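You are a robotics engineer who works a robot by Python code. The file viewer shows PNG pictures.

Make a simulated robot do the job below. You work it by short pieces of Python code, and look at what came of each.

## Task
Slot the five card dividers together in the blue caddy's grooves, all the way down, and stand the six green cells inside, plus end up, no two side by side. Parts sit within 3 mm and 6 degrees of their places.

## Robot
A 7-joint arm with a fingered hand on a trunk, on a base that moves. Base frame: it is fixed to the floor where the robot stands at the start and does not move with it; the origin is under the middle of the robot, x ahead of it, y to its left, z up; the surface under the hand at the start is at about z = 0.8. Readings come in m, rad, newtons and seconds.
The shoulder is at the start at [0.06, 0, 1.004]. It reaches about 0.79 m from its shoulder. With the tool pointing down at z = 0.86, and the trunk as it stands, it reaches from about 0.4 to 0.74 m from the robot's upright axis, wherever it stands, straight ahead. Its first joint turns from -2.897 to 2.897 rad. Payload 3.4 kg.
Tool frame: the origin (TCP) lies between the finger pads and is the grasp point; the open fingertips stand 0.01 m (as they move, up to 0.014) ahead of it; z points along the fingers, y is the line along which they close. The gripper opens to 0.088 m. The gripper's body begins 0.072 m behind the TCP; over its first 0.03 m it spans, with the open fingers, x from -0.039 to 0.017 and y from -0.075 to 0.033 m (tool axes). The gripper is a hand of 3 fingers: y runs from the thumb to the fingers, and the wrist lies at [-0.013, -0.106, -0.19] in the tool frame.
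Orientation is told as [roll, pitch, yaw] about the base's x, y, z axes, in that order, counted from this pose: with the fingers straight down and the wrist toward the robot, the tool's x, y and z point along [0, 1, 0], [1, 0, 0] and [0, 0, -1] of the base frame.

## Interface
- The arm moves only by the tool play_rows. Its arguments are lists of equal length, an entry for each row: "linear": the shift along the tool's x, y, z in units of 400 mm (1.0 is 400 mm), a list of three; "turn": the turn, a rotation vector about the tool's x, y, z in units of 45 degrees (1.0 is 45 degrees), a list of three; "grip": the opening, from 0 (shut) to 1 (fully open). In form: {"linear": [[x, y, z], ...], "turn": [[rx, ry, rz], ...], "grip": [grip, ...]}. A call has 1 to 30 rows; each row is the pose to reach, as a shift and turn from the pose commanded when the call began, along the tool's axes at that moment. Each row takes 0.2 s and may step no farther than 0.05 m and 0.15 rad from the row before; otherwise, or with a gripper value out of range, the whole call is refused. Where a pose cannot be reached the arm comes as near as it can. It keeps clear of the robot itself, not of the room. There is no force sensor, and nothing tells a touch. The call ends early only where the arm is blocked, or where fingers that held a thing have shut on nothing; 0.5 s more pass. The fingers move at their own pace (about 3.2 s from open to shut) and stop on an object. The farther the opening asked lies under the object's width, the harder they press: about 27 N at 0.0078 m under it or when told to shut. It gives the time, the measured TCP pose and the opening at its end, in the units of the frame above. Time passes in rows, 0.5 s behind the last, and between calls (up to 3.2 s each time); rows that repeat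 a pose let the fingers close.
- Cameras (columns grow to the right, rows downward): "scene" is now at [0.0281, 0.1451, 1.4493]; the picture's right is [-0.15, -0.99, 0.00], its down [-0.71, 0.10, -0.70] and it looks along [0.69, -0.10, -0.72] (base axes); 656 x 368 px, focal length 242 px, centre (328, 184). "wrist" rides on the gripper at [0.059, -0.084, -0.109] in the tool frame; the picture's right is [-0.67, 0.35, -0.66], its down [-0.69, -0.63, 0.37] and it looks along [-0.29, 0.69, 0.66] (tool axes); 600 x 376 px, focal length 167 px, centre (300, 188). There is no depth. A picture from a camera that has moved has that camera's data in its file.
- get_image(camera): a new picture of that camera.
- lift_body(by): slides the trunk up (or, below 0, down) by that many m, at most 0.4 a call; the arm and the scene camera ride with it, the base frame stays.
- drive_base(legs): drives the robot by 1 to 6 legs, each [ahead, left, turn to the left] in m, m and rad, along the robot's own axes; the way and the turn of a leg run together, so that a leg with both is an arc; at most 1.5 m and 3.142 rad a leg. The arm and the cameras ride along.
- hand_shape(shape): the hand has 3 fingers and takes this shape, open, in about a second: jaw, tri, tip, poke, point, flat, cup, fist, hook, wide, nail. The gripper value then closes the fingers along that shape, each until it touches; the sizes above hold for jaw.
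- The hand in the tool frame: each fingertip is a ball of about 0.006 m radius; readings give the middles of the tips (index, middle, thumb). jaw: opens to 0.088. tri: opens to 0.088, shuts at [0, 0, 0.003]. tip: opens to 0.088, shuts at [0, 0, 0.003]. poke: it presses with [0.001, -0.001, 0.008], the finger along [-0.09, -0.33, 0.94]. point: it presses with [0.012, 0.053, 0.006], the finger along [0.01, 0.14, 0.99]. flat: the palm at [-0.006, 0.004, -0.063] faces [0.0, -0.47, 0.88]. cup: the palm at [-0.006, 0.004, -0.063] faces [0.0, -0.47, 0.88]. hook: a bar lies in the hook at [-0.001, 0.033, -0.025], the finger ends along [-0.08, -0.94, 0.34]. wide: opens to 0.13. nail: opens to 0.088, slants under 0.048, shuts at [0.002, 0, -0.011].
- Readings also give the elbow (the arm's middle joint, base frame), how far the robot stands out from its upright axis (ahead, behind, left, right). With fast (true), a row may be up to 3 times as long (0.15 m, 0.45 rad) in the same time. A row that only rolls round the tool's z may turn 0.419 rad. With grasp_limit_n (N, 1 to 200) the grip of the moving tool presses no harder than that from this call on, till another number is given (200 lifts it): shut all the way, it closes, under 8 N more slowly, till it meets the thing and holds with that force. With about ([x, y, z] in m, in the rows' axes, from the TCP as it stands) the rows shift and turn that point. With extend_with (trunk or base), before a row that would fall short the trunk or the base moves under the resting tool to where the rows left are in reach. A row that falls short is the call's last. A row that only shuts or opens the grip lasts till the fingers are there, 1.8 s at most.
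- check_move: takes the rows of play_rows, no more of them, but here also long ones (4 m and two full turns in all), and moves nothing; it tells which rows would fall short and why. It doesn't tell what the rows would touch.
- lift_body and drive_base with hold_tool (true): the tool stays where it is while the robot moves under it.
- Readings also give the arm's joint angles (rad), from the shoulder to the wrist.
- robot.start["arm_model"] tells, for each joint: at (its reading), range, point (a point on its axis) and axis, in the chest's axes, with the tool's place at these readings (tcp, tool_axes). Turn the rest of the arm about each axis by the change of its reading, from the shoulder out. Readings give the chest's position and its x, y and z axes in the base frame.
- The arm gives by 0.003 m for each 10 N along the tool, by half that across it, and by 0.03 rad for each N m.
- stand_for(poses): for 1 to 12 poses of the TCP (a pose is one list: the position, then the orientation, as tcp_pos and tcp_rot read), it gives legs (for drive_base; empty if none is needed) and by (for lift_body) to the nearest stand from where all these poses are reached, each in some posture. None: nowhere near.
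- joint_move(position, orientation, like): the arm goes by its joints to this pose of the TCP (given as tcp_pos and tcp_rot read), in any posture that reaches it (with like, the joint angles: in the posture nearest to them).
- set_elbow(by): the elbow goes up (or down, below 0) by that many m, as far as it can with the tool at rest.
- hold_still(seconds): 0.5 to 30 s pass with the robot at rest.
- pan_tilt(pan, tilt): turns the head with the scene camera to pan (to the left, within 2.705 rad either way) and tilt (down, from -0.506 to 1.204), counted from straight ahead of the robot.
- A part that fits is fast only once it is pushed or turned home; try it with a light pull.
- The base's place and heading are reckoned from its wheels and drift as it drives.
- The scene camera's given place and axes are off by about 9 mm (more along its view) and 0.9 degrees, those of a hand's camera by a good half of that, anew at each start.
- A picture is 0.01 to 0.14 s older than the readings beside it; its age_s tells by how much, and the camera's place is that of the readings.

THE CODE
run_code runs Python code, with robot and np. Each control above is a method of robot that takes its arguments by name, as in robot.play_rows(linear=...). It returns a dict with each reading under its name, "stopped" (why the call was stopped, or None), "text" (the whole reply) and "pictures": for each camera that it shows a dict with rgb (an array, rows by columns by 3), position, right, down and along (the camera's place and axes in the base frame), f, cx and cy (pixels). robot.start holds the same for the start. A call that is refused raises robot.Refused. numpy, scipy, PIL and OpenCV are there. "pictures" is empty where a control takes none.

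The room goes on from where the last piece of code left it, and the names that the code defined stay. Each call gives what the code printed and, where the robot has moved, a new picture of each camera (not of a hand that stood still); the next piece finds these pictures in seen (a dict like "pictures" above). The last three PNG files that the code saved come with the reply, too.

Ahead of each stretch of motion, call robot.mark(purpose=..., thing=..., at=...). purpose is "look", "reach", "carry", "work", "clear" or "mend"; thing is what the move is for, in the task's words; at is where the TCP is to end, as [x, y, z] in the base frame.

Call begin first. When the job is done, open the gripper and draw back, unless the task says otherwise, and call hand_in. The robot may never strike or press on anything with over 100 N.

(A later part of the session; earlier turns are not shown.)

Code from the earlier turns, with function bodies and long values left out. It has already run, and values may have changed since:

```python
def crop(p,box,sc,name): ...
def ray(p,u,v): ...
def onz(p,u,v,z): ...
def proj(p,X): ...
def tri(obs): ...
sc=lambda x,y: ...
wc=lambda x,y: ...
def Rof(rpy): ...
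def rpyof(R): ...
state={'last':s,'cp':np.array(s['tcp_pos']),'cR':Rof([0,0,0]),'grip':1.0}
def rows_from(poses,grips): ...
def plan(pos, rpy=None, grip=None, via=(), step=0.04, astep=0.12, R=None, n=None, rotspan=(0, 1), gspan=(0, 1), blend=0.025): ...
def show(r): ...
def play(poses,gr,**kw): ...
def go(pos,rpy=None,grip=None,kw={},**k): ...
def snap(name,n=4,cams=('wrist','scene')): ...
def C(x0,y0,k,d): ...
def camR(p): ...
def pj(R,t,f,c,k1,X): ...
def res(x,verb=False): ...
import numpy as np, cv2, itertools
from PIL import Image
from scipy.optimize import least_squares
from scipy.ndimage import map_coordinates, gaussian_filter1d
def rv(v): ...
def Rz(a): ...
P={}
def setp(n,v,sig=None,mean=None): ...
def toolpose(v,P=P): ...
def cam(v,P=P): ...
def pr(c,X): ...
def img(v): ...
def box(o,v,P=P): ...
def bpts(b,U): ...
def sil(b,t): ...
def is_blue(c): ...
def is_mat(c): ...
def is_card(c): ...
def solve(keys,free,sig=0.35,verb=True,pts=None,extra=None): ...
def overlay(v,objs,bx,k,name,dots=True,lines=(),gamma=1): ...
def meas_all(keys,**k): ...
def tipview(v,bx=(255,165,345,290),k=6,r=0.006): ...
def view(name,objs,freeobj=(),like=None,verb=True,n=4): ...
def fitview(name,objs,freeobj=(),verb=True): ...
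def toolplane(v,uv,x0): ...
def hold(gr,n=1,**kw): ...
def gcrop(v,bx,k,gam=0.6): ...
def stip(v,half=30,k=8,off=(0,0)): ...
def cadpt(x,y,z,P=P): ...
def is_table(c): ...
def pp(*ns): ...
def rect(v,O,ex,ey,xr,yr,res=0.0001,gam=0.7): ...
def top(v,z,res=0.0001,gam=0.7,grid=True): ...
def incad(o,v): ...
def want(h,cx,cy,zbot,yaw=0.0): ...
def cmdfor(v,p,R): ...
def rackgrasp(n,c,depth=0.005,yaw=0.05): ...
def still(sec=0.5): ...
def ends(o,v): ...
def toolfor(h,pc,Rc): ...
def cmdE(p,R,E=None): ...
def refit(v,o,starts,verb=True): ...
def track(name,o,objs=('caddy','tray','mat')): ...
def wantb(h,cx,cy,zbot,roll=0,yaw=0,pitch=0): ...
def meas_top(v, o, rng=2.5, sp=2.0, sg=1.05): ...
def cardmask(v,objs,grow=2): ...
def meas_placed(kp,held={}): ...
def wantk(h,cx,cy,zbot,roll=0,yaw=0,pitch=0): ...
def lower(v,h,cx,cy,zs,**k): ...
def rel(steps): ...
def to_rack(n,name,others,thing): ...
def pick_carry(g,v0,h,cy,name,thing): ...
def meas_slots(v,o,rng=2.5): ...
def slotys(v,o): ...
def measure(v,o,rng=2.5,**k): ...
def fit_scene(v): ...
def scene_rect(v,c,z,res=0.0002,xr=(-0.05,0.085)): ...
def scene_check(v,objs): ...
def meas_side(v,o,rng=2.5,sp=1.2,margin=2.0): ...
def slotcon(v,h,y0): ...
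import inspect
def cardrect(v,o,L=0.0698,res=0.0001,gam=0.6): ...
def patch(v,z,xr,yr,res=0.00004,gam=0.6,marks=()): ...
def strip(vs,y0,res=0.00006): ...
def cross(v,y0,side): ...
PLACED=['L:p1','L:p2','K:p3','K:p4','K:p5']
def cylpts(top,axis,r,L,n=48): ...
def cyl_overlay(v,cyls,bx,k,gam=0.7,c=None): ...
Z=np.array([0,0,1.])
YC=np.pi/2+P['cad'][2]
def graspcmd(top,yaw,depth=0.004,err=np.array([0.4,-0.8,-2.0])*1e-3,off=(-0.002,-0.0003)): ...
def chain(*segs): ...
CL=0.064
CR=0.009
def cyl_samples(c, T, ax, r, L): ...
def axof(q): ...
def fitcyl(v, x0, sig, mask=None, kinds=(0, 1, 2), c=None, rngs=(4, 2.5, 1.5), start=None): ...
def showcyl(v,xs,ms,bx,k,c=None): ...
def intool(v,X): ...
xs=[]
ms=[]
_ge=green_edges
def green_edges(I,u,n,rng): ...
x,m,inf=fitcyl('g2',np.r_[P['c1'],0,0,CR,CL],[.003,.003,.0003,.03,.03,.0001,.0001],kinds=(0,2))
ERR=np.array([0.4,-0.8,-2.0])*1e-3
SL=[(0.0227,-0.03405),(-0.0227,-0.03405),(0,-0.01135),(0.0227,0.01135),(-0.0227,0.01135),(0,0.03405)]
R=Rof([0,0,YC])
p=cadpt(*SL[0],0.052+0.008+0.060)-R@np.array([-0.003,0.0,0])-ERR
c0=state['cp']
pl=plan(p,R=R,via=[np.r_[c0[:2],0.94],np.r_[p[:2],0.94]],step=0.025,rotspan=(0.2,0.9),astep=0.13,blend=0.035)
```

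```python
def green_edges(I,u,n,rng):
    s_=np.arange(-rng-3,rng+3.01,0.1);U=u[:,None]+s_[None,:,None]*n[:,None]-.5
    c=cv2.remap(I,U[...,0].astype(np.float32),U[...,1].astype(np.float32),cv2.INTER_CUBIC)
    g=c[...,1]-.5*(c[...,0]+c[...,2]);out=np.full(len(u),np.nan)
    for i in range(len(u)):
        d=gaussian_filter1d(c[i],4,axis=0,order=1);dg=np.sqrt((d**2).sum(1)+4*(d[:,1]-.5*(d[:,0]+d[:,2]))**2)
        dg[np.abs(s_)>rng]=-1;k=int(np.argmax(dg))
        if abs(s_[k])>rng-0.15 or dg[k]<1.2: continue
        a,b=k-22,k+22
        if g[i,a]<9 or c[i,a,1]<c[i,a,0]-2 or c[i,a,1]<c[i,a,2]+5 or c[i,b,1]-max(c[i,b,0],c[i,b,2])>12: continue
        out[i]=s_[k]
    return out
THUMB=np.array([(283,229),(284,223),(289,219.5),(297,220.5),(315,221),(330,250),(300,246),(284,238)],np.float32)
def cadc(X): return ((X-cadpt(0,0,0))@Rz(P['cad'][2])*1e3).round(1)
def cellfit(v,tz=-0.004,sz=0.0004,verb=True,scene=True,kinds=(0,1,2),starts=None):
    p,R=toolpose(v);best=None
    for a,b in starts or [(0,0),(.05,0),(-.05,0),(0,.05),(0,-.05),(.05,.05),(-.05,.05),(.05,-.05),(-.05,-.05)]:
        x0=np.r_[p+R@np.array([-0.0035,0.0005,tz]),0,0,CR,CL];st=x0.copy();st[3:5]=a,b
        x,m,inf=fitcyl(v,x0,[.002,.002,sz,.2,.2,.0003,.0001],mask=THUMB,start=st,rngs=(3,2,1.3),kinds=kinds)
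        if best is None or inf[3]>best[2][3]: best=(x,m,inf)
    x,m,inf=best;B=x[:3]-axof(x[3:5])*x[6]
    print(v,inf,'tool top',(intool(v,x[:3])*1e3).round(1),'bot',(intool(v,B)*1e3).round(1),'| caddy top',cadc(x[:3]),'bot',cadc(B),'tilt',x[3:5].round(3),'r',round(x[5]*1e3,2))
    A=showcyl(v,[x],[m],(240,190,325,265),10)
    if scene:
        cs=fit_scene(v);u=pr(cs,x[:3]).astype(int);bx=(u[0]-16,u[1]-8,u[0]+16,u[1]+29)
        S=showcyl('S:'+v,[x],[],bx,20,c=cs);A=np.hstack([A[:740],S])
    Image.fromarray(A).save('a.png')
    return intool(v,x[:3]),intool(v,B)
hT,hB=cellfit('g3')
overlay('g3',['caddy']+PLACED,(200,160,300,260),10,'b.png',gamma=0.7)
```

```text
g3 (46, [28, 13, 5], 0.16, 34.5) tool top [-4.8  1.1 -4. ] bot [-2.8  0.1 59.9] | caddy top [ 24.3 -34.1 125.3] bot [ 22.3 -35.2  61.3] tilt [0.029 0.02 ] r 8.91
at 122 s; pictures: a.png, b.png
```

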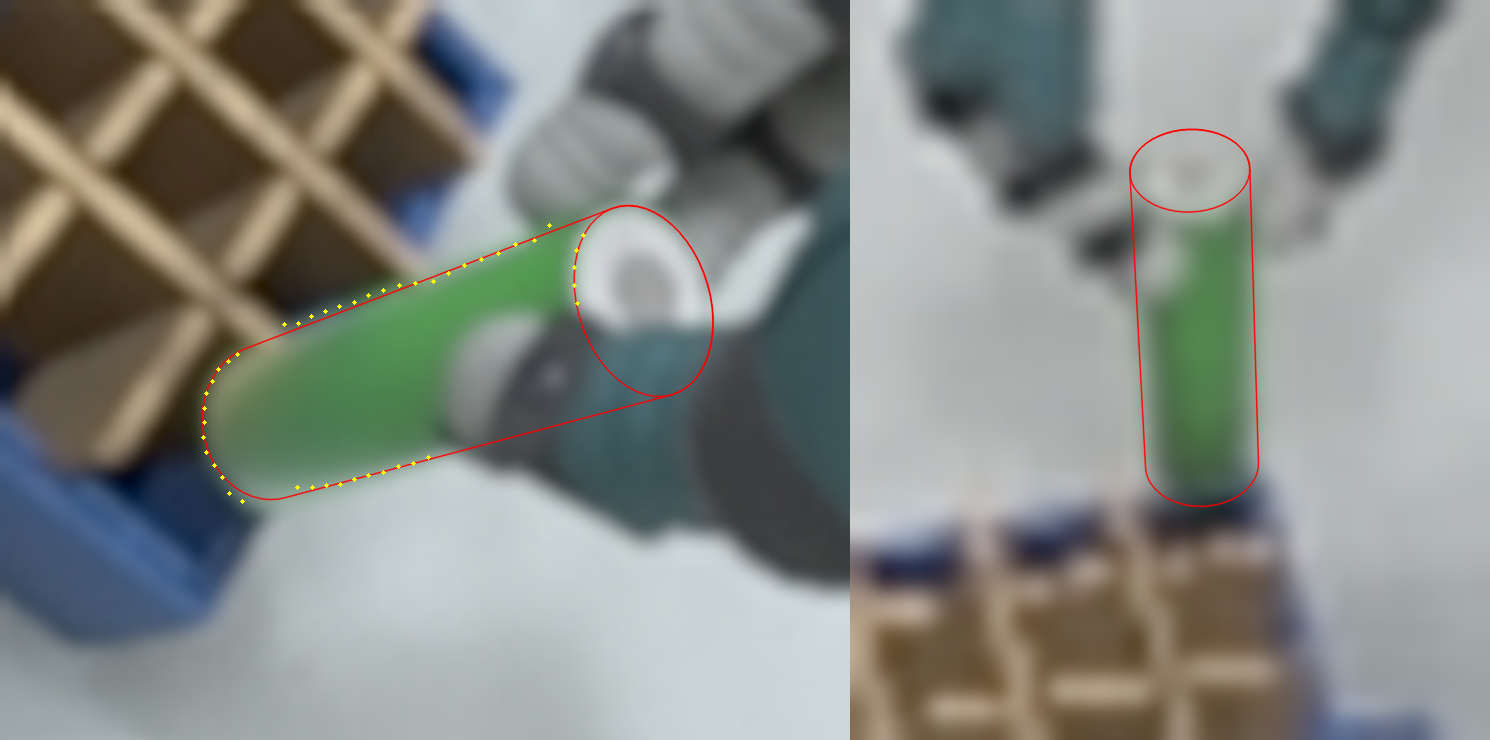

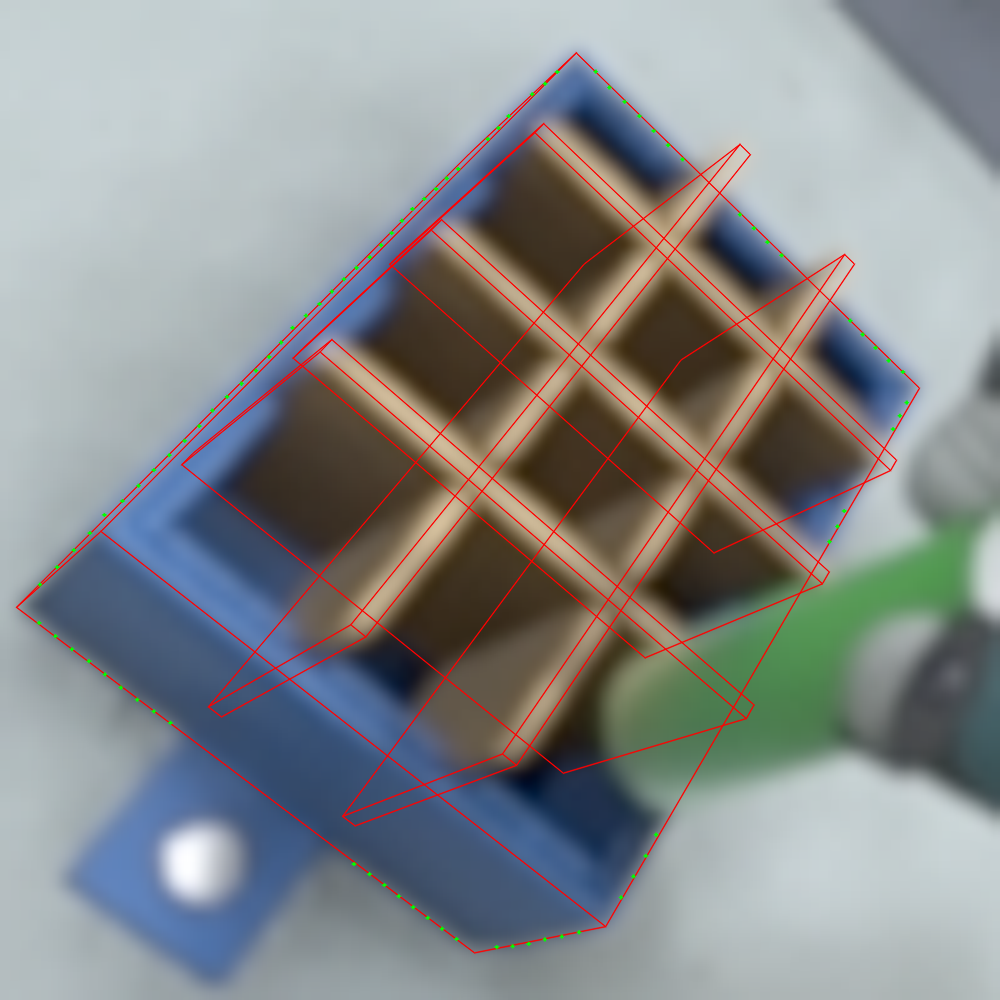

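```python
def green_edges(I,u,n,rng):
    s_=np.arange(-rng-3,rng+3.01,0.1);U=u[:,None]+s_[None,:,None]*n[:,None]-.5
    c=cv2.remap(I,U[...,0].astype(np.float32),U[...,1].astype(np.float32),cv2.INTER_CUBIC)
    l=cv2.remap((np.clip(I,0,255)/255)**2.2,U[...,0].astype(np.float32),U[...,1].astype(np.float32),cv2.INTER_CUBIC)*255
    g=c[...,1]-.5*(c[...,0]+c[...,2]);out=np.full(len(u),np.nan)
    for i in range(len(u)):
        d=gaussian_filter1d(l[i],4,axis=0,order=1);dg=np.sqrt((d**2).sum(1)+2*(d[:,1]-.5*(d[:,0]+d[:,2]))**2)
        dg[np.abs(s_)>rng]=-1;k=int(np.argmax(dg))
        if abs(s_[k])>rng-0.15 or dg[k]<0.5: continue
        a,b=k-25,k+25
        if g[i,a]<9 or c[i,a,1]<c[i,a,0]-2 or c[i,a,1]<c[i,a,2]+5 or c[i,b,1]-max(c[i,b,0],c[i,b,2])>12: continue
        out[i]=s_[k]
    return out
hT2,hB2=cellfit('g3')
hT,hB=(hT+hT2)/2,(hB+hB2)/2
setp('v_fr',np.array([0.4,-1.1,-1.8,-2.5,0.5,0])*1e-3)
def cellcmd(cx,cy,z,v='fr',yaw=None):
    R=Rof([0,0,YC if yaw is None else yaw]);a=R@(hT-hB);a/=np.linalg.norm(a);w=np.cross(a,Z);R=rv(w/np.linalg.norm(w)*np.arcsin(np.linalg.norm(w)))@R
    return cmdfor(v,cadpt(cx,cy,z)-R@hB,R)
def cellrows(s,steps,v='fr'): return [cellcmd(s[0]+dx*1e-3,s[1]+dy*1e-3,z*1e-3,v) for dx,dy,z in steps]
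assert np.linalg.norm(hB-hB2)<0.001
ps=cellrows(SL[0],[(1,-1,56),(1,-1,49),(-0.5,0.5,43),(-0.5,0.5,38),(-0.3,0.3,33)])
for p,R in ps: print(p.round(4),rpyof(R).round(3))
play(ps,[0]*len(ps))
view('g4',['caddy','mat'],verb=False);pp('v_g4');r_=cellfit('g4')
```

```text
g3 (46, [27, 14, 5], 0.09, 41.3) tool top [-5.   2.2 -4.1] bot [-3.6  0.3 59.8] | caddy top [ 24.5 -33.  125.4] bot [ 23.1 -35.1  61.4] tilt [0.02  0.033] r 9.16
[0.5183 0.0633 0.9192] [-0.027 -0.024  1.621]
[0.5183 0.0633 0.9122] [-0.027 -0.024  1.621]
[0.5167 0.0647 0.9062] [-0.027 -0.024  1.621]
[0.5167 0.0647 0.9012] [-0.027 -0.024  1.621]
[0.5169 0.0645 0.8962] [-0.027 -0.024  1.621]
t 123.1 stopped None pos [0.5186, 0.0628, 0.8948] rot [-0.028, -0.023, 1.623] w 0.01 cmd [0.5169 0.0645 0.8962] [-0.027 -0.024  1.621]
   tips [[0.0044, 0.0097, 0.003], [-0.0094, 0.0131, 0.0033], [0.0011, -0.0121, 0.0031]] q [0.806, 0.991, 1.159, 1.415, -0.225, 1.14, -1.468] chest [0.0004, 0.0006, 1.0065]
reading-cmd [ 1.1 -2.  -1.  -1.3 -1.2  2.1]
v_g4 [0.5, -1.4, -1.0, -1.7, 0.5, 0.0]
g4 (34, [24, 5, 5], 0.14, 26.7) tool top [-5.4  2.8 -4.1] bot [-6.9  5.  59.9] | caddy top [ 23.  -32.9  97.8] bot [ 26.2 -29.3  34. ] tilt [-0.046 -0.06 ] r 9.58
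at 123 s; pictures: scene, wrist, a.png
```

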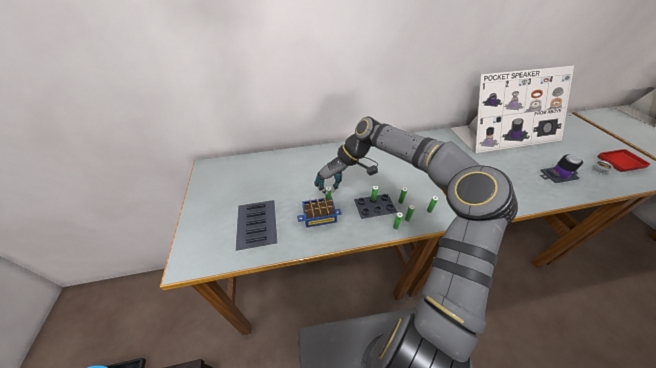

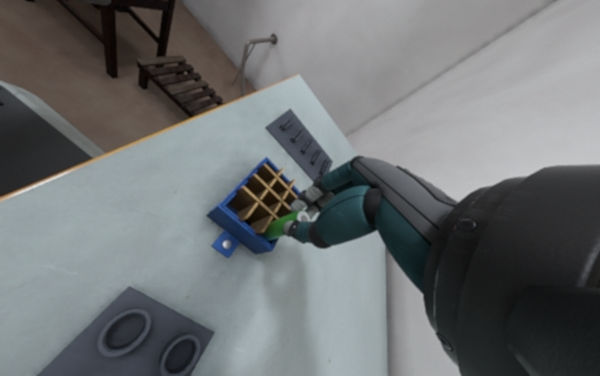

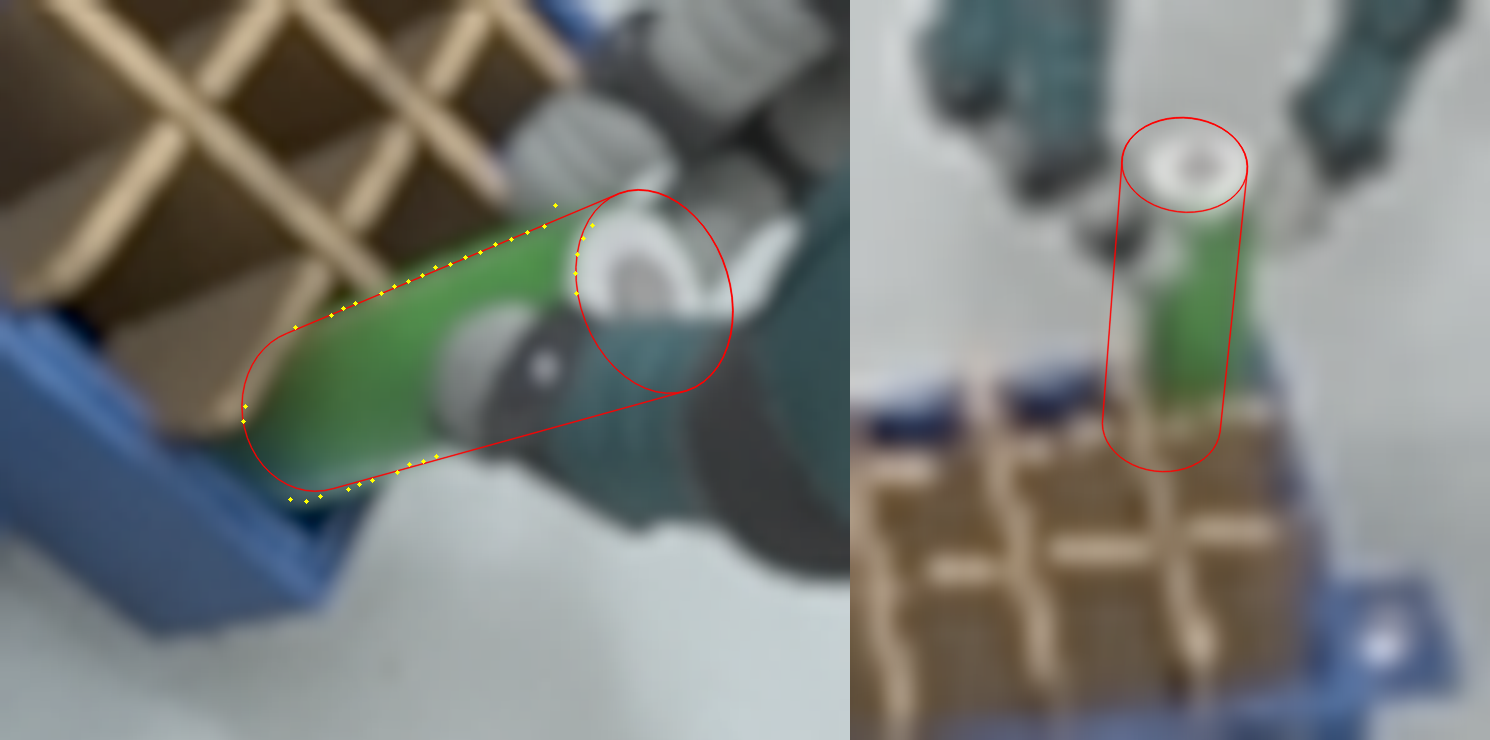

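```python
ps=cellrows(SL[0],[(0,0.3,24),(0,0.3,14),(0,0.3,6.5),(0,0.3,2.8)])
play(ps,[0]*len(ps))
view('g5',['caddy','mat'],verb=False);pp('v_g5')
p,R=toolpose('g5');print(cadc(p),cadc(p+R@hB),cadc(p+R@hT))
Image.fromarray(gcrop('g5',(220,170,340,280),9,0.7)).save('a.png')
```

```text
t 124.4 stopped None pos [0.5186, 0.0645, 0.8663] rot [-0.028, -0.023, 1.623] w 0.011 cmd [0.5172 0.0645 0.866 ] [-0.027 -0.024  1.621]
   tips [[0.0044, 0.0097, 0.003], [-0.0105, 0.0124, 0.0024], [0.0011, -0.0121, 0.0031]] q [0.796, 1.035, 1.124, 1.438, -0.246, 1.084, -1.494] chest [0.0003, 0.0006, 1.0065]
reading-cmd [ 1.1 -0.6 -0.2 -1.3 -1.2  2.1]
v_g5 [0.1, -0.7, -0.3, -1.3, 0.2, 0.2]
[ 17.6 -34.9  64. ] [ 22.4 -33.3   4.3] [ 22.4 -33.4  68.3]
at 124 s; pictures: scene, wrist, a.png
```

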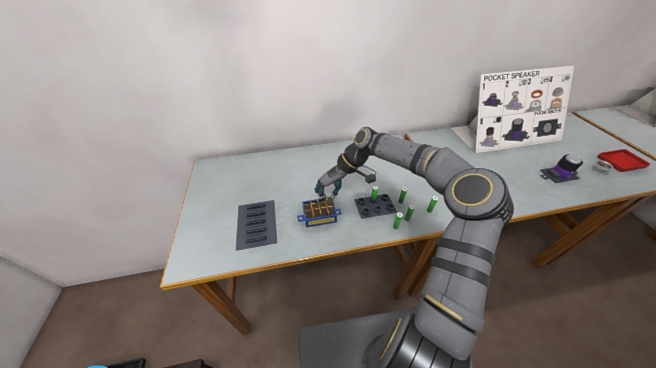

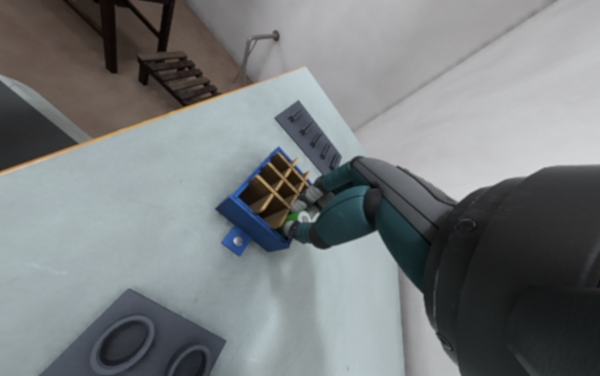

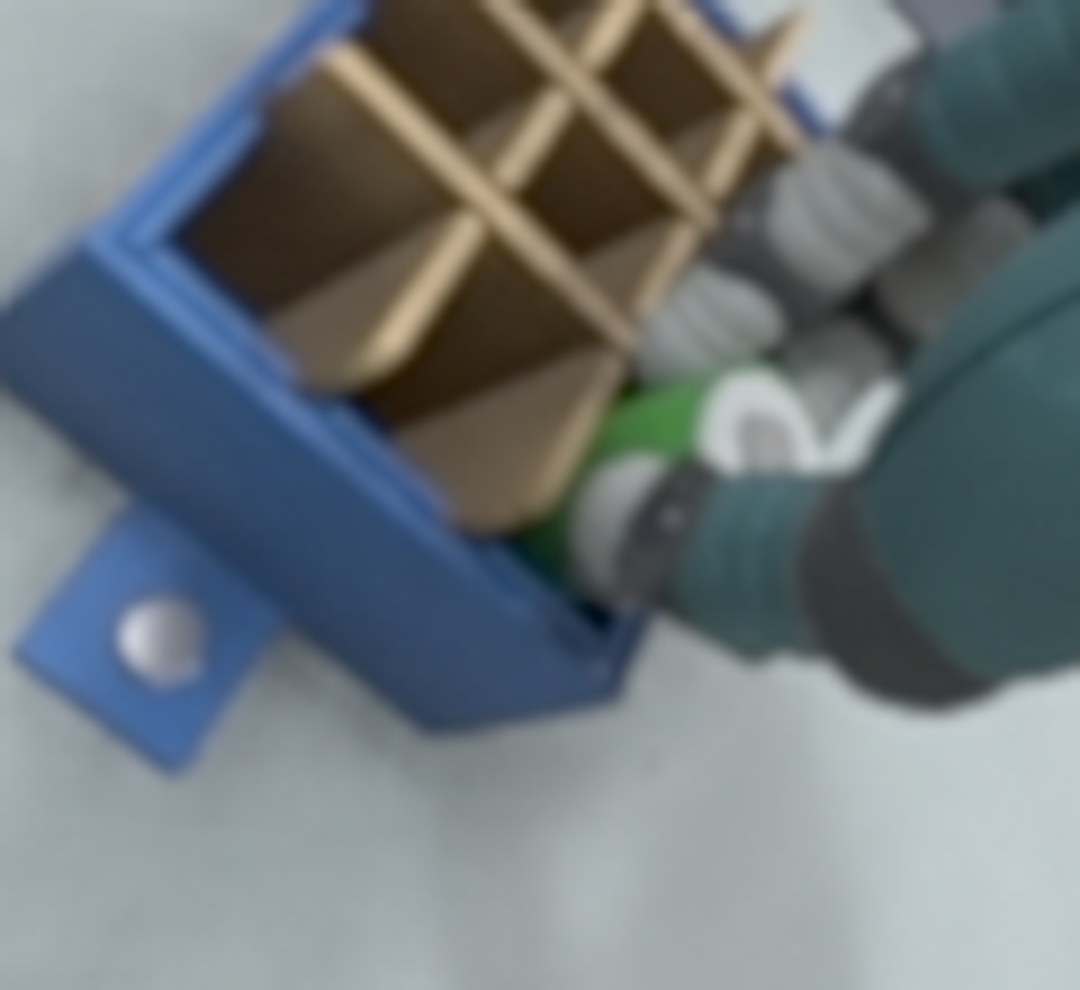

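```python
def release(name):
    robot.mark(purpose='clear',thing='green cell',at=[float(x) for x in state['cp']+[0,0,0.03]])
    hold(0.27,1);view(name,['caddy','mat'],verb=False);pp('v_'+name)
def reach(i,yaw,name,objs=('caddy','tray'),err=(0.7,-0.6,-1.9)):
    p,R=graspcmd(P['c%d'%i],yaw,off=(-0.0035,0.0008),err=np.array(err)*1e-3)
    c0=state['cp']
    pl=chain(dict(pos=p+[0,0,0.022],R=R,grip=0.37,via=[np.r_[c0[:2],0.915],np.r_[p[:2],0.915]],step=0.035,gspan=(0.15,0.7),rotspan=(0.1,0.9),astep=0.13),dict(pos=p,n=3))
    robot.mark(purpose='reach',thing='green cell',at=[float(x) for x in p])
    play(*pl);view(name,list(objs),verb=False);pp('v_'+name)
def nub(v,X,rad=3.0):
    # centre of the grey button inside the white ring
    u=pr(cam(v),X);I=img(v).mean(2);best=None;th=np.linspace(0,2*np.pi,24,endpoint=False)[:,None]
    ring=lambda r:pr(cam(v),X+r*np.c_[np.cos(th),np.sin(th),0*th])-u
    a,b=np.vstack([ring(.0012),ring(.0026)]),ring(.0054)
    for du in np.arange(-rad,rad+.01,.15):
        for dv in np.arange(-rad,rad+.01,.15):
            q=u+[du,dv]-.5;fa=map_coordinates(I,(q+a).T[::-1],order=1);fb=map_coordinates(I,(q+b).T[::-1],order=1)
            s_=fb.mean()-fa.mean()
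            if best is None or s_>best[0]: best=(s_,q+.5)
    return best[1]
def backz(v,u,z,X0):
    return np.r_[least_squares(lambda q:pr(cam(v),np.r_[q,z])-u,X0[:2],x_scale=1e-3).x,z]
def standing(v,i,kinds=(0,2)):
    x,m,inf=fitcyl(v,np.r_[P['c%d'%i],0,0,CR,CL],[.003,.003,.0003,.01,.01,.0002,.0001],kinds=kinds,mask=THUMB+np.float32([-6,10]))
    X=P['c%d'%i]+[0,0,0.0008];N=backz(v,nub(v,X,4),X[2],X)
    print(v,i,(x[:5]*1e3).round(1),inf,'tool',(intool(v,x[:3])*1e3).round(1),'nub',(N*1e3).round(1),(intool(v,N)*1e3).round(1))
    Image.fromarray(showcyl(v,[x],[m],(230,170,350,290),8)).save('a.png');return N
N=standing('g1',1)
P['c2']=np.array([0.5296,-0.0908,0.8693])
release('g6')
seat=[(cadpt(*s,0.0675),Z,CR,0.015) for s in SL]
Image.fromarray(cyl_overlay('g6',seat[:1],(220,170,340,280),8)).save('b.png')
reach(2,YC,'g7');N=standing('g7',2)
```

```text
g1 1 [ 5.286e+02 -4.820e+01  8.696e+02  6.000e-01  2.200e+00] (35, [24, 0, 11], 0.13, 30.4) tool [-2.7 -0.5 -4.2] nub [526.5 -48.9 870.4] [-1.4 -2.3 -5. ]
t 125.5 stopped None pos [0.5172, 0.0636, 0.8634] rot [-0.028, -0.023, 1.623] w 0.0223 cmd [0.5172 0.0645 0.866 ] [-0.027 -0.024  1.621]
   tips [[0.0044, 0.0171, 0.0029], [-0.0092, 0.0184, 0.0032], [0.0002, -0.0184, 0.003]] q [0.796, 1.037, 1.122, 1.44, -0.248, 1.08, -1.494] chest [0.0004, 0.0006, 1.0065]
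reading-cmd [ 0.2 -1.3 -1.8 -1.3 -1.2  2.1]
v_g6 [-0.0, -0.8, -1.7, -1.6, 0.4, -0.3]
t 128.2 stopped None pos [0.5256, -0.0902, 0.8667] rot [-0.003, -0.001, 1.621] w 0.0302 cmd [ 0.5254 -0.0912  0.8672] [0.    0.    1.621]
   tips [[0.0057, 0.0222, 0.0023], [-0.0091, 0.0218, 0.0033], [0.0, -0.0232, 0.0031]] q [0.904, 1.141, 1.061, 1.096, -0.29, 1.428, -1.728] chest [0.0001, -0.0003, 1.0058]
reading-cmd [-0.1 -0.5 -0.6  1.1 -2.9  0.4]
v_g7 [-0.3, 0.2, -1.7, 1.7, -2.0, 1.6]
g7 2 [530.  -89.2 869.4  -1.7   3.9] (35, [24, 0, 11], 0.15, 29.0) tool [-5.   1.5 -3.8] nub [529.2 -90.8 870.1] [-4.1 -0.1 -4.6]
at 128 s; pictures: scene, wrist, b.png, a.png
```

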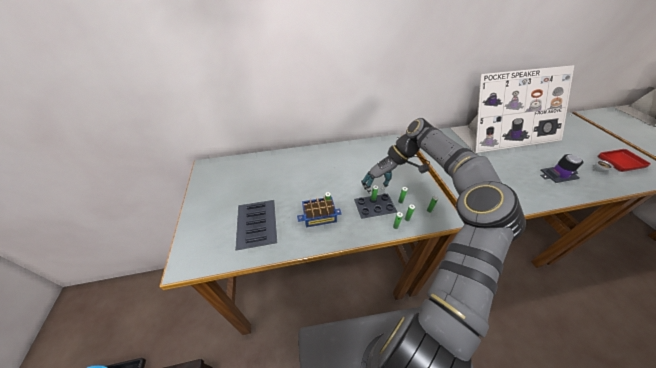

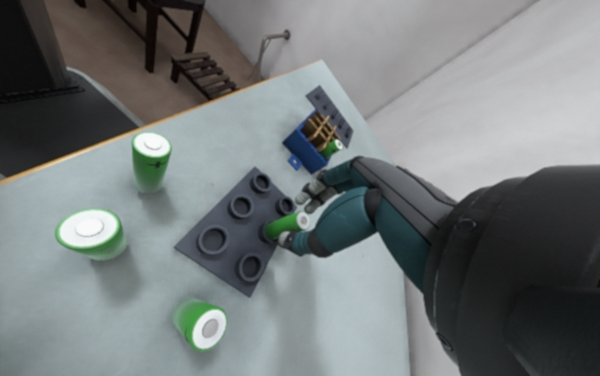

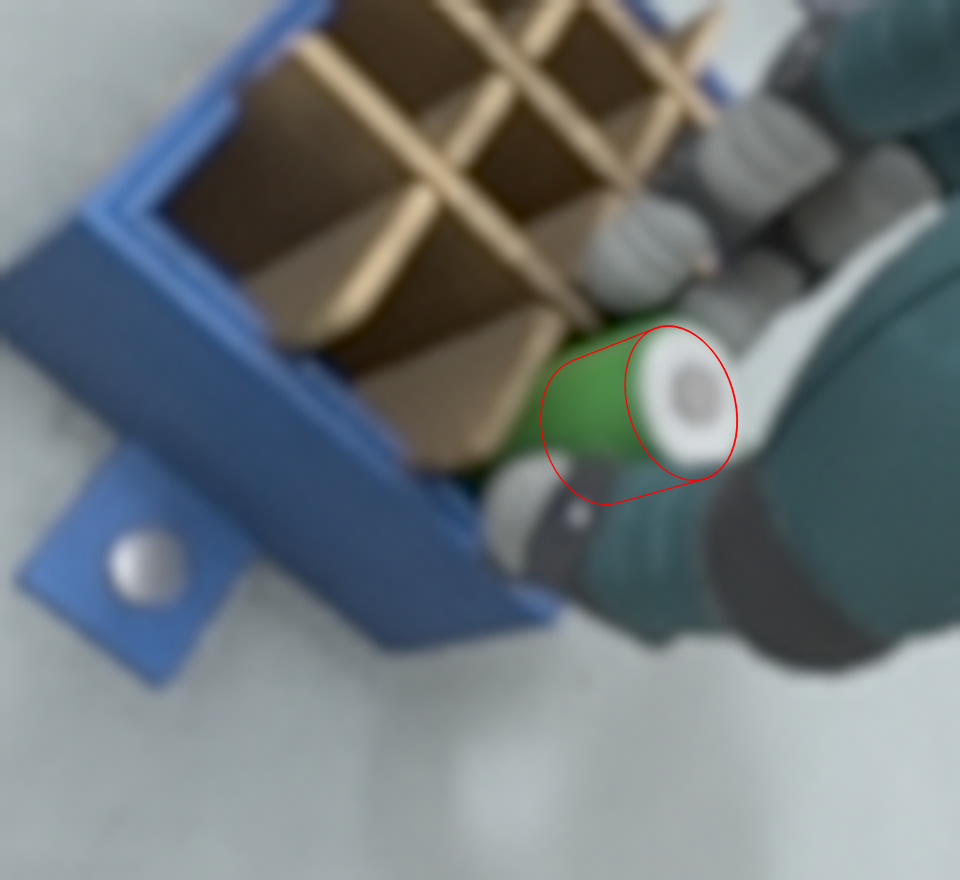

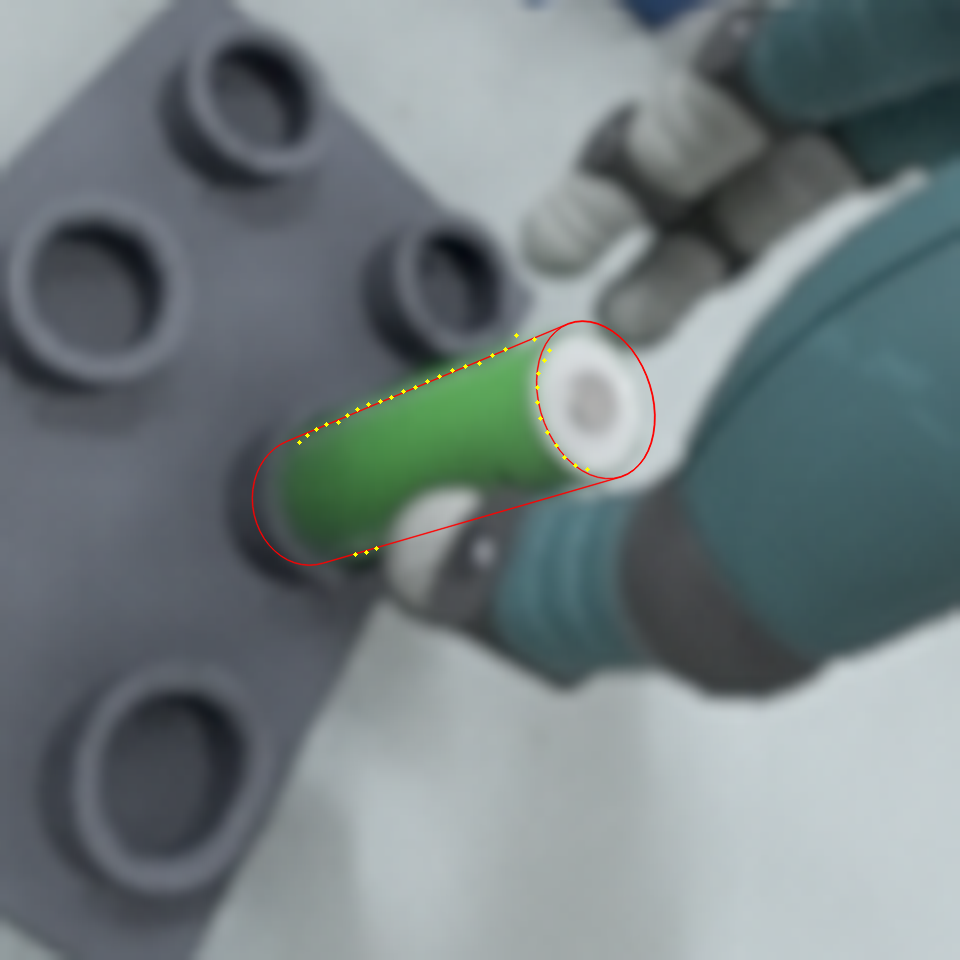

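```python
obs={3:['g7','v1','b15','b10','a3'],4:['v1'],5:['g7','v1'],6:['g7','v1'],2:['g7','g1','b15']}
cs=fit_scene('g0')
for i,vs in obs.items():
    X=P['c%d'%i]+[0,0,0.0008];us=[nub(v,X,6 if v=='g7' else 2) for v in vs]
    f_=lambda q:np.r_[np.concatenate([(pr(cam(v),q)-u)*np.linalg.norm(q-cam(v)[1])/0.17/0.5 for v,u in zip(vs,us)]),(q-X)/0.003]
    sol=least_squares(f_,X,x_scale=1e-3);print(i,(sol.x*1e3).round(1),(X*1e3).round(1),sol.fun.round(1))
    if 'g7' in vs: print('   at z .8665',(backz('g7',us[0],0.8665,X)*1e3).round(1))
cy=[(P['c%d'%i],Z,0.009,0.064) for i in (3,5,6)]+[(P['c%d'%i],Z,0.0076,0.0001) for i in (3,5,6)]
Image.fromarray(cyl_overlay('g7',cy,(40,120,260,360),4)).save('a.png')
```

```text
3 [ 511.3 -182.1  866.7] [ 511.5 -183.1  866. ] [ 0.5  0.4  0.  -1.   0.2  0.2  0.   0.8 -0.7  0.  -0.1  0.3  0.2]
   at z .8665 [ 511.1 -182.1  866.5]
4 [ 459.6 -262.3  866.6] [ 460.  -262.3  866.7] [ 0.  -0.  -0.1 -0.  -0. ]
5 [ 439.1 -177.1  865.8] [ 438.2 -176.6  866.8] [-2.5 -2.4 -0.  -3.4  0.3 -0.2 -0.3]
   at z .8665 [ 440.3 -177.3  866.5]
6 [ 416.4 -131.7  865.1] [ 416.1 -130.1  866.5] [-1.2 -1.4 -0.1 -1.5  0.1 -0.5 -0.4]
   at z .8665 [ 417.6 -132.4  866.5]
2 [529.5 -90.8 869.8] [529.6 -90.8 870.1] [-0.   0.3  0.5 -0.4 -0.2  0.4 -0.  -0.  -0.1]
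   at z .8665 [531.2 -88.  866.5]
at 128 s; pictures: a.png
```

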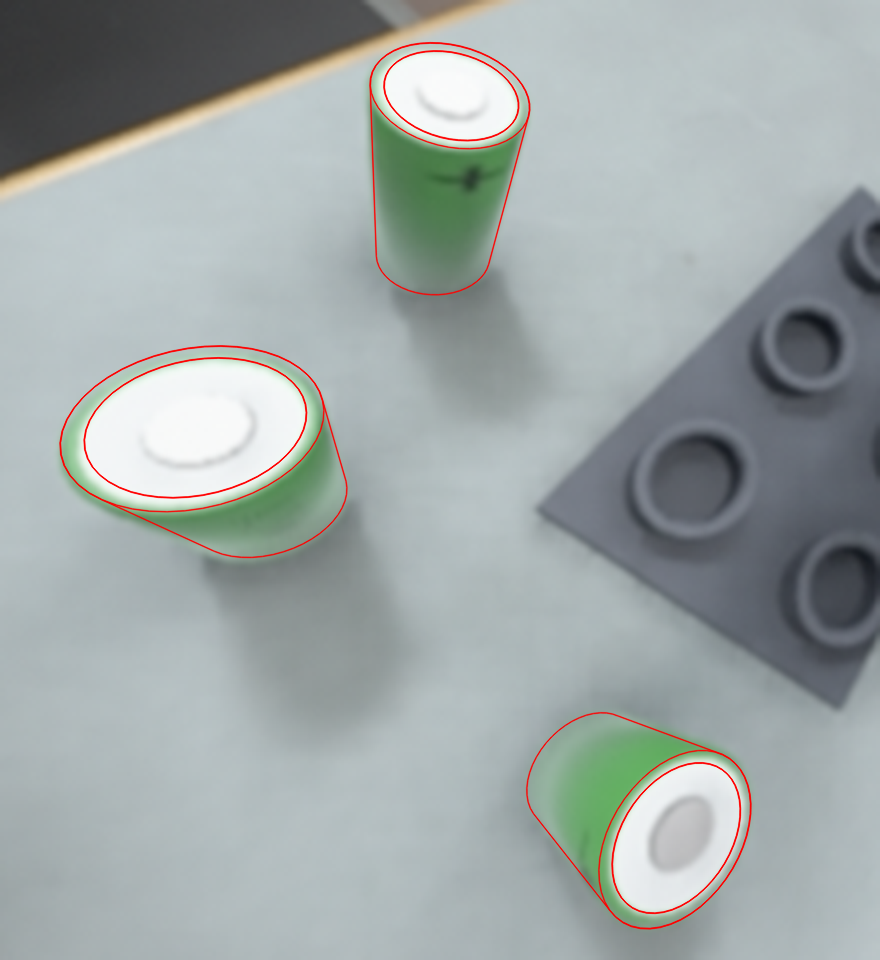

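```python
src=inspect.getsource(cyl_samples).replace("X.append(T+r*(np.cos(t)*e1","X.append(T+0.0077*(np.cos(t)*e1");exec(src)
CR=0.0091
src=inspect.getsource(cellfit).replace("[.002,.002,sz,.2,.2,.0003,.0001]","[.002,.002,sz,.2,.2,.0001,.0001]");exec(src)
r_=cellfit('g3');N=standing('g7',2)
def pick_to(s,name,tz,zc=0.945):
    global hT,hB
    hold(0,1,grasp_limit_n=8)
    w=state['last']['fingertips']
    R=Rof([-0.015,-0.01,YC]);p=cadpt(*s,0.052+0.008)-R@np.array([-0.0032,0.0003,0.064+tz])-P['v_fr'][:3]
    c0=state['cp']
    pl=plan(p,R=R,via=[np.r_[c0[:2],zc],np.r_[p[:2],zc]],step=0.027,rotspan=(0.2,0.9),astep=0.13,blend=0.03)
    robot.mark(purpose='carry',thing='green cell',at=[float(x) for x in p-[0,0,0.056]])
    play(*pl);view(name,['caddy','mat'],verb=False);pp('v_'+name);hT,hB=cellfit(name,tz)
pick_to(SL[1],'g8',-0.0038)
```

```text
g3 (47, [28, 14, 5], 0.09, 42.1) tool top [-4.1  1.  -4. ] bot [-3.7  0.4 59.9] | caddy top [ 23.6 -34.2 125.3] bot [ 23.2 -35.   61.3] tilt [0.006 0.013] r 9.12
g7 2 [529.2 -90.6 869.3  -2.6   1.4] (33, [22, 0, 11], 0.09, 30.7) tool [-4.1  0.1 -3.8] nub [529.2 -90.8 870.1] [-4.1 -0.1 -4.6]
t 129.9 stopped None pos [0.5256, -0.0901, 0.8668] rot [-0.003, -0.003, 1.621] w 0.0085 cmd [ 0.5254 -0.0912  0.8672] [0.    0.    1.621]
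   tips [[0.0049, 0.0087, 0.0032], [-0.0102, 0.0117, 0.0042], [-0.0001, -0.0115, 0.0032]] q [0.904, 1.141, 1.061, 1.096, -0.29, 1.428, -1.728] chest [0.0001, -0.0003, 1.0058]
t 132.8 stopped None pos [0.4729, 0.0623, 0.9231] rot [-0.014, -0.013, 1.621] w 0.0067 cmd [0.4726 0.0626 0.9236] [-0.015 -0.01   1.621]
   tips [[0.0051, 0.0078, 0.0031], [-0.0089, 0.013, 0.0041], [-0.0009, -0.0129, 0.0032]] q [0.979, 0.843, 1.264, 1.627, -0.154, 1.117, -1.447] chest [-0.0001, 0.0004, 1.0063]
reading-cmd [-0.1 -0.4 -0.1  2.9  1.1  0.4]
v_g8 [0.3, -0.4, 0.1, 1.2, 0.7, 0.3]
g8 (49, [30, 15, 4], 0.18, 40.0) tool top [-6.  -0.4 -4. ] bot [-3.  -0.7 59.9] | caddy top [-20.8 -34.7 126. ] bot [-23.  -34.2  62.1] tilt [ 0.034 -0.005] r 9.29
at 133 s; pictures: scene, wrist, a.png
```

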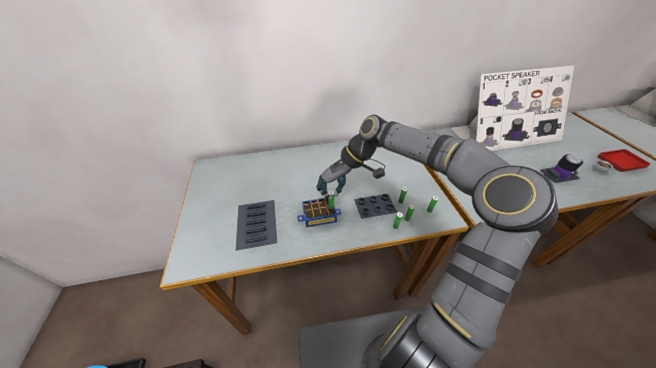

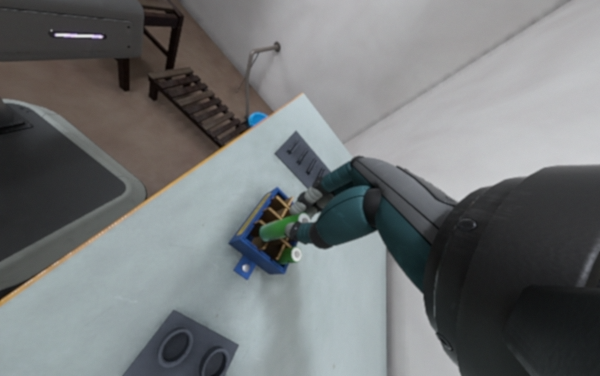

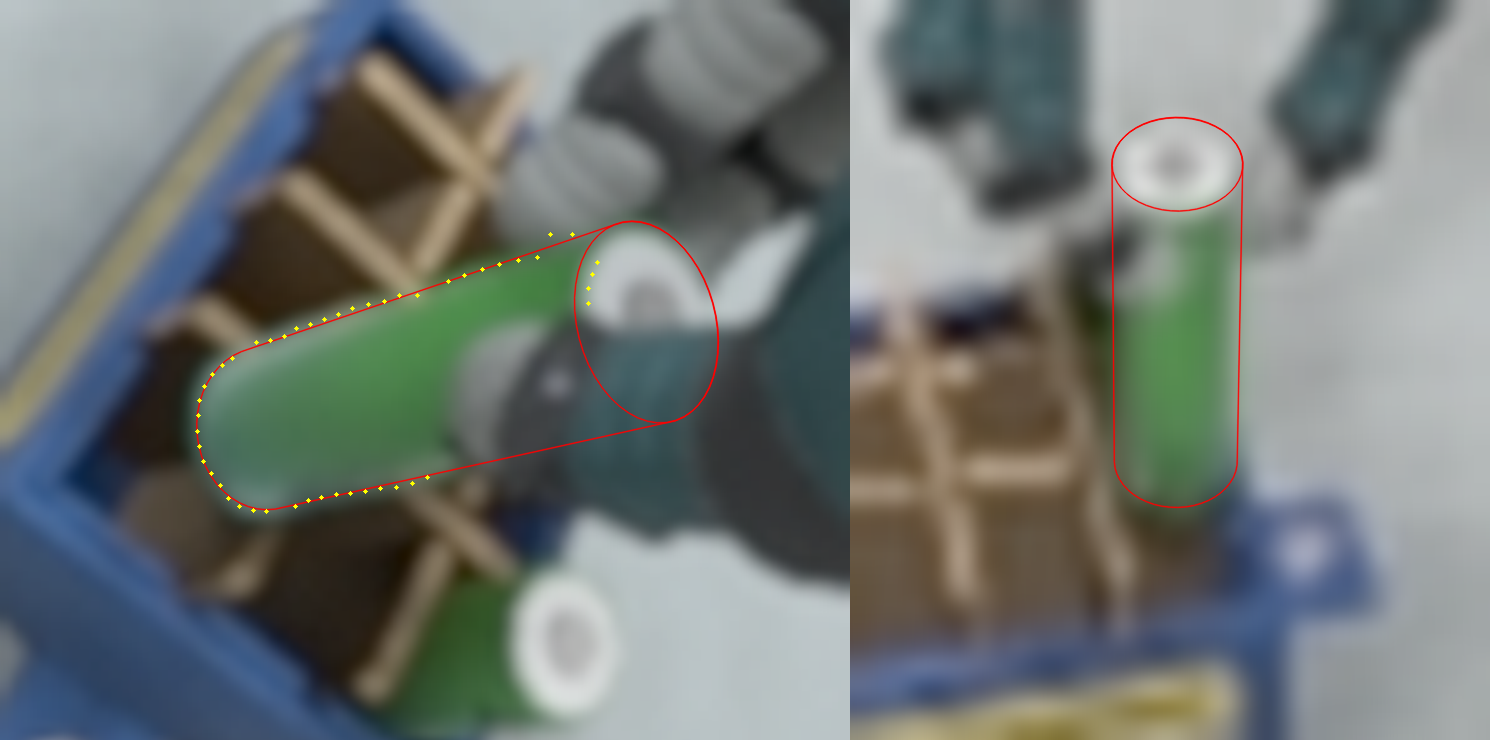

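```python
setp('v_fr',np.array([0.3,-0.6,-0.7,0.5,0.7,0])*1e-3)
ps=cellrows(SL[1],[(-0.8,-0.8,56),(-0.8,-0.8,49),(0.5,0.5,43),(0.5,0.5,38),(0.3,0.3,32)])
play(ps,[0]*len(ps))
view('g9',['caddy','mat'],verb=False);pp('v_g9')
Image.fromarray(np.hstack([gcrop(v,(240,190,325,265),9,0.7) for v in('g8','g9')])).save('a.png')
```

```text
t 134.3 stopped None pos [0.4723, 0.0647, 0.8921] rot [-0.045, -0.005, 1.62] w 0.0082 cmd [0.4712 0.0637 0.8941] [-0.049 -0.004  1.621]
   tips [[0.0056, 0.0065, 0.0031], [-0.0089, 0.013, 0.0041], [-0.0009, -0.0129, 0.0032]] q [0.984, 0.871, 1.232, 1.7, -0.183, 1.014, -1.482] chest [0.0, 0.0003, 1.0063]
reading-cmd [ 0.7  0.4 -1.5  1.3  3.9 -0.7]
v_g9 [0.4, 0.2, -1.5, 1.7, 4.4, 0.5]
at 134 s; pictures: scene, wrist, a.png
```

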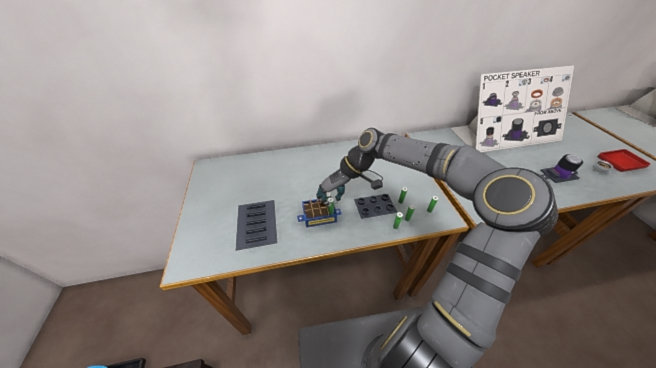

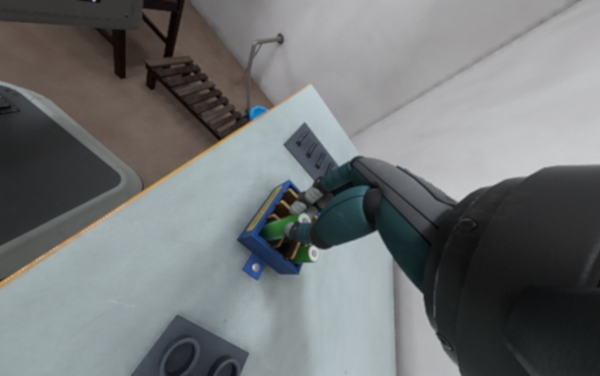

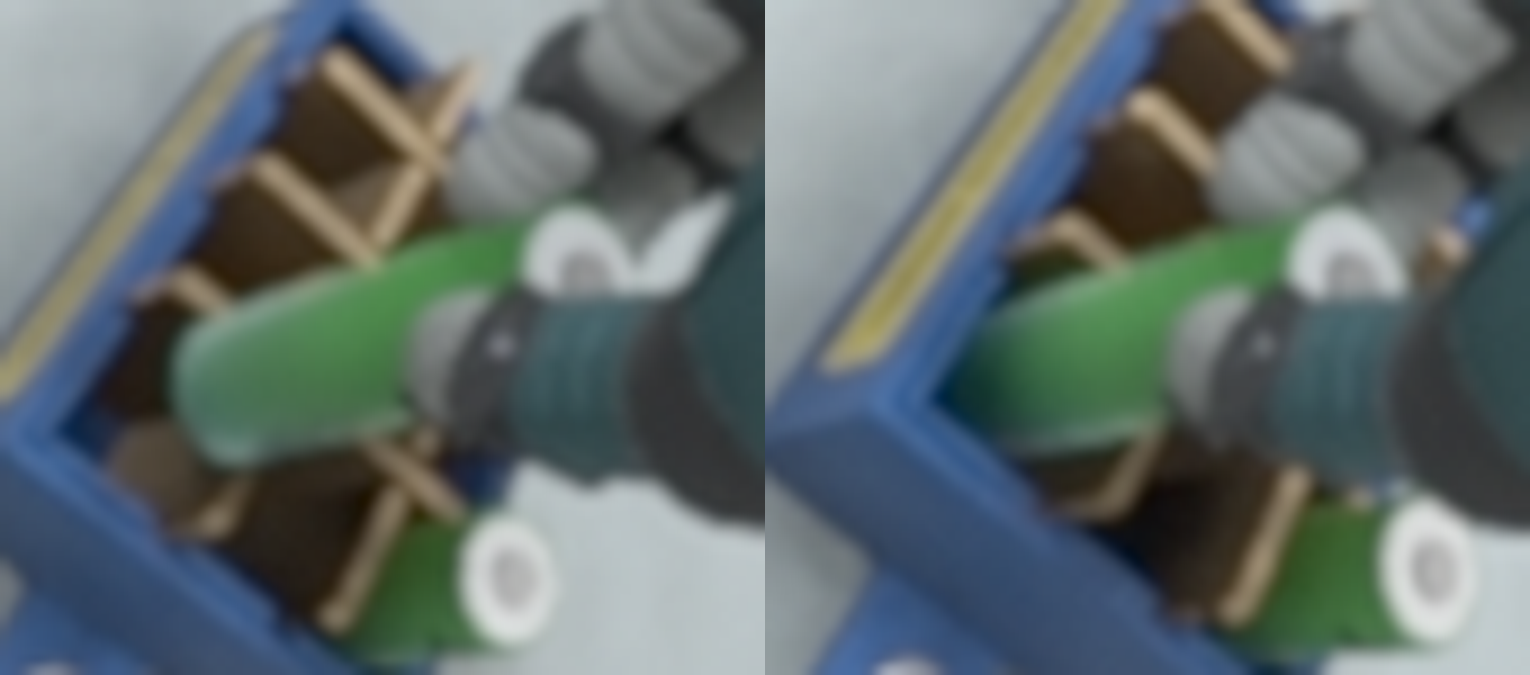

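```python
ps=cellrows(SL[1],[(0,0,22),(0,0,13),(0,0,7),(0,0,4.2)],'g9')
play(ps,[0]*len(ps))
release('h0')
seat=[(cadpt(*s,0.068),Z,CR,0.015) for s in SL]
Image.fromarray(cyl_overlay('h0',seat[:2],(230,170,370,290),7)).save('b.png')
exec(inspect.getsource(reach).replace("off=(-0.0035,0.0008)","off=(-0.0018,-0.0003)"))
reach(6,1.45,'h1',err=(0.3,-0.3,-1.6));N=standing('h1',6,kinds=(0,1,2))
```

```text
t 135.3 stopped None pos [0.4711, 0.0617, 0.8666] rot [-0.055, -0.006, 1.623] w 0.0082 cmd [0.4708 0.0626 0.8671] [-0.052 -0.002  1.62 ]
   tips [[0.0056, 0.0065, 0.0031], [-0.0089, 0.013, 0.0041], [-0.0004, -0.0105, 0.0039]] q [0.976, 0.909, 1.192, 1.73, -0.211, 0.953, -1.508] chest [-0.0002, 0.0003, 1.0064]
t 136.5 stopped None pos [0.4714, 0.0619, 0.8661] rot [-0.055, -0.004, 1.623] w 0.0241 cmd [0.4708 0.0626 0.8671] [-0.052 -0.002  1.62 ]
   tips [[0.0059, 0.0173, 0.0024], [-0.0105, 0.018, 0.0028], [-0.0002, -0.0187, 0.0023]] q [0.976, 0.911, 1.19, 1.731, -0.211, 0.951, -1.51] chest [-0.0001, 0.0003, 1.0063]
reading-cmd [ 1.2 -1.5 -2.   2.  -2.4  2.8]
v_h0 [0.1, -1.1, -1.9, 2.0, -1.3, 1.7]
t 139.7 stopped None pos [0.4129, -0.1302, 0.8603] rot [-0.001, -0.002, 1.451] w 0.033 cmd [ 0.414  -0.1293  0.8633] [0.   0.   1.45]
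   tips [[0.005, 0.0215, 0.0032], [-0.0101, 0.0221, 0.0025], [-0.0002, -0.0234, 0.0022]] q [1.443, 0.934, 1.182, 1.71, -0.234, 1.185, -1.721] chest [-0.0002, 0.0001, 1.0061]
reading-cmd [-1.2 -1.1 -2.9  1.9 -1.2  1. ]
v_h1 [-0.3, -0.4, -2.9, 2.1, -0.2, 0.0]
h1 6 [ 415.5 -130.7  865.7  -13.9    0.9] (51, [25, 15, 11], 0.11, 42.4) tool [-1.9 -0.7 -5.3] nub [ 415.5 -130.9  866.5] [-1.8 -0.9 -6.1]
at 140 s; pictures: scene, wrist, b.png, a.png
```

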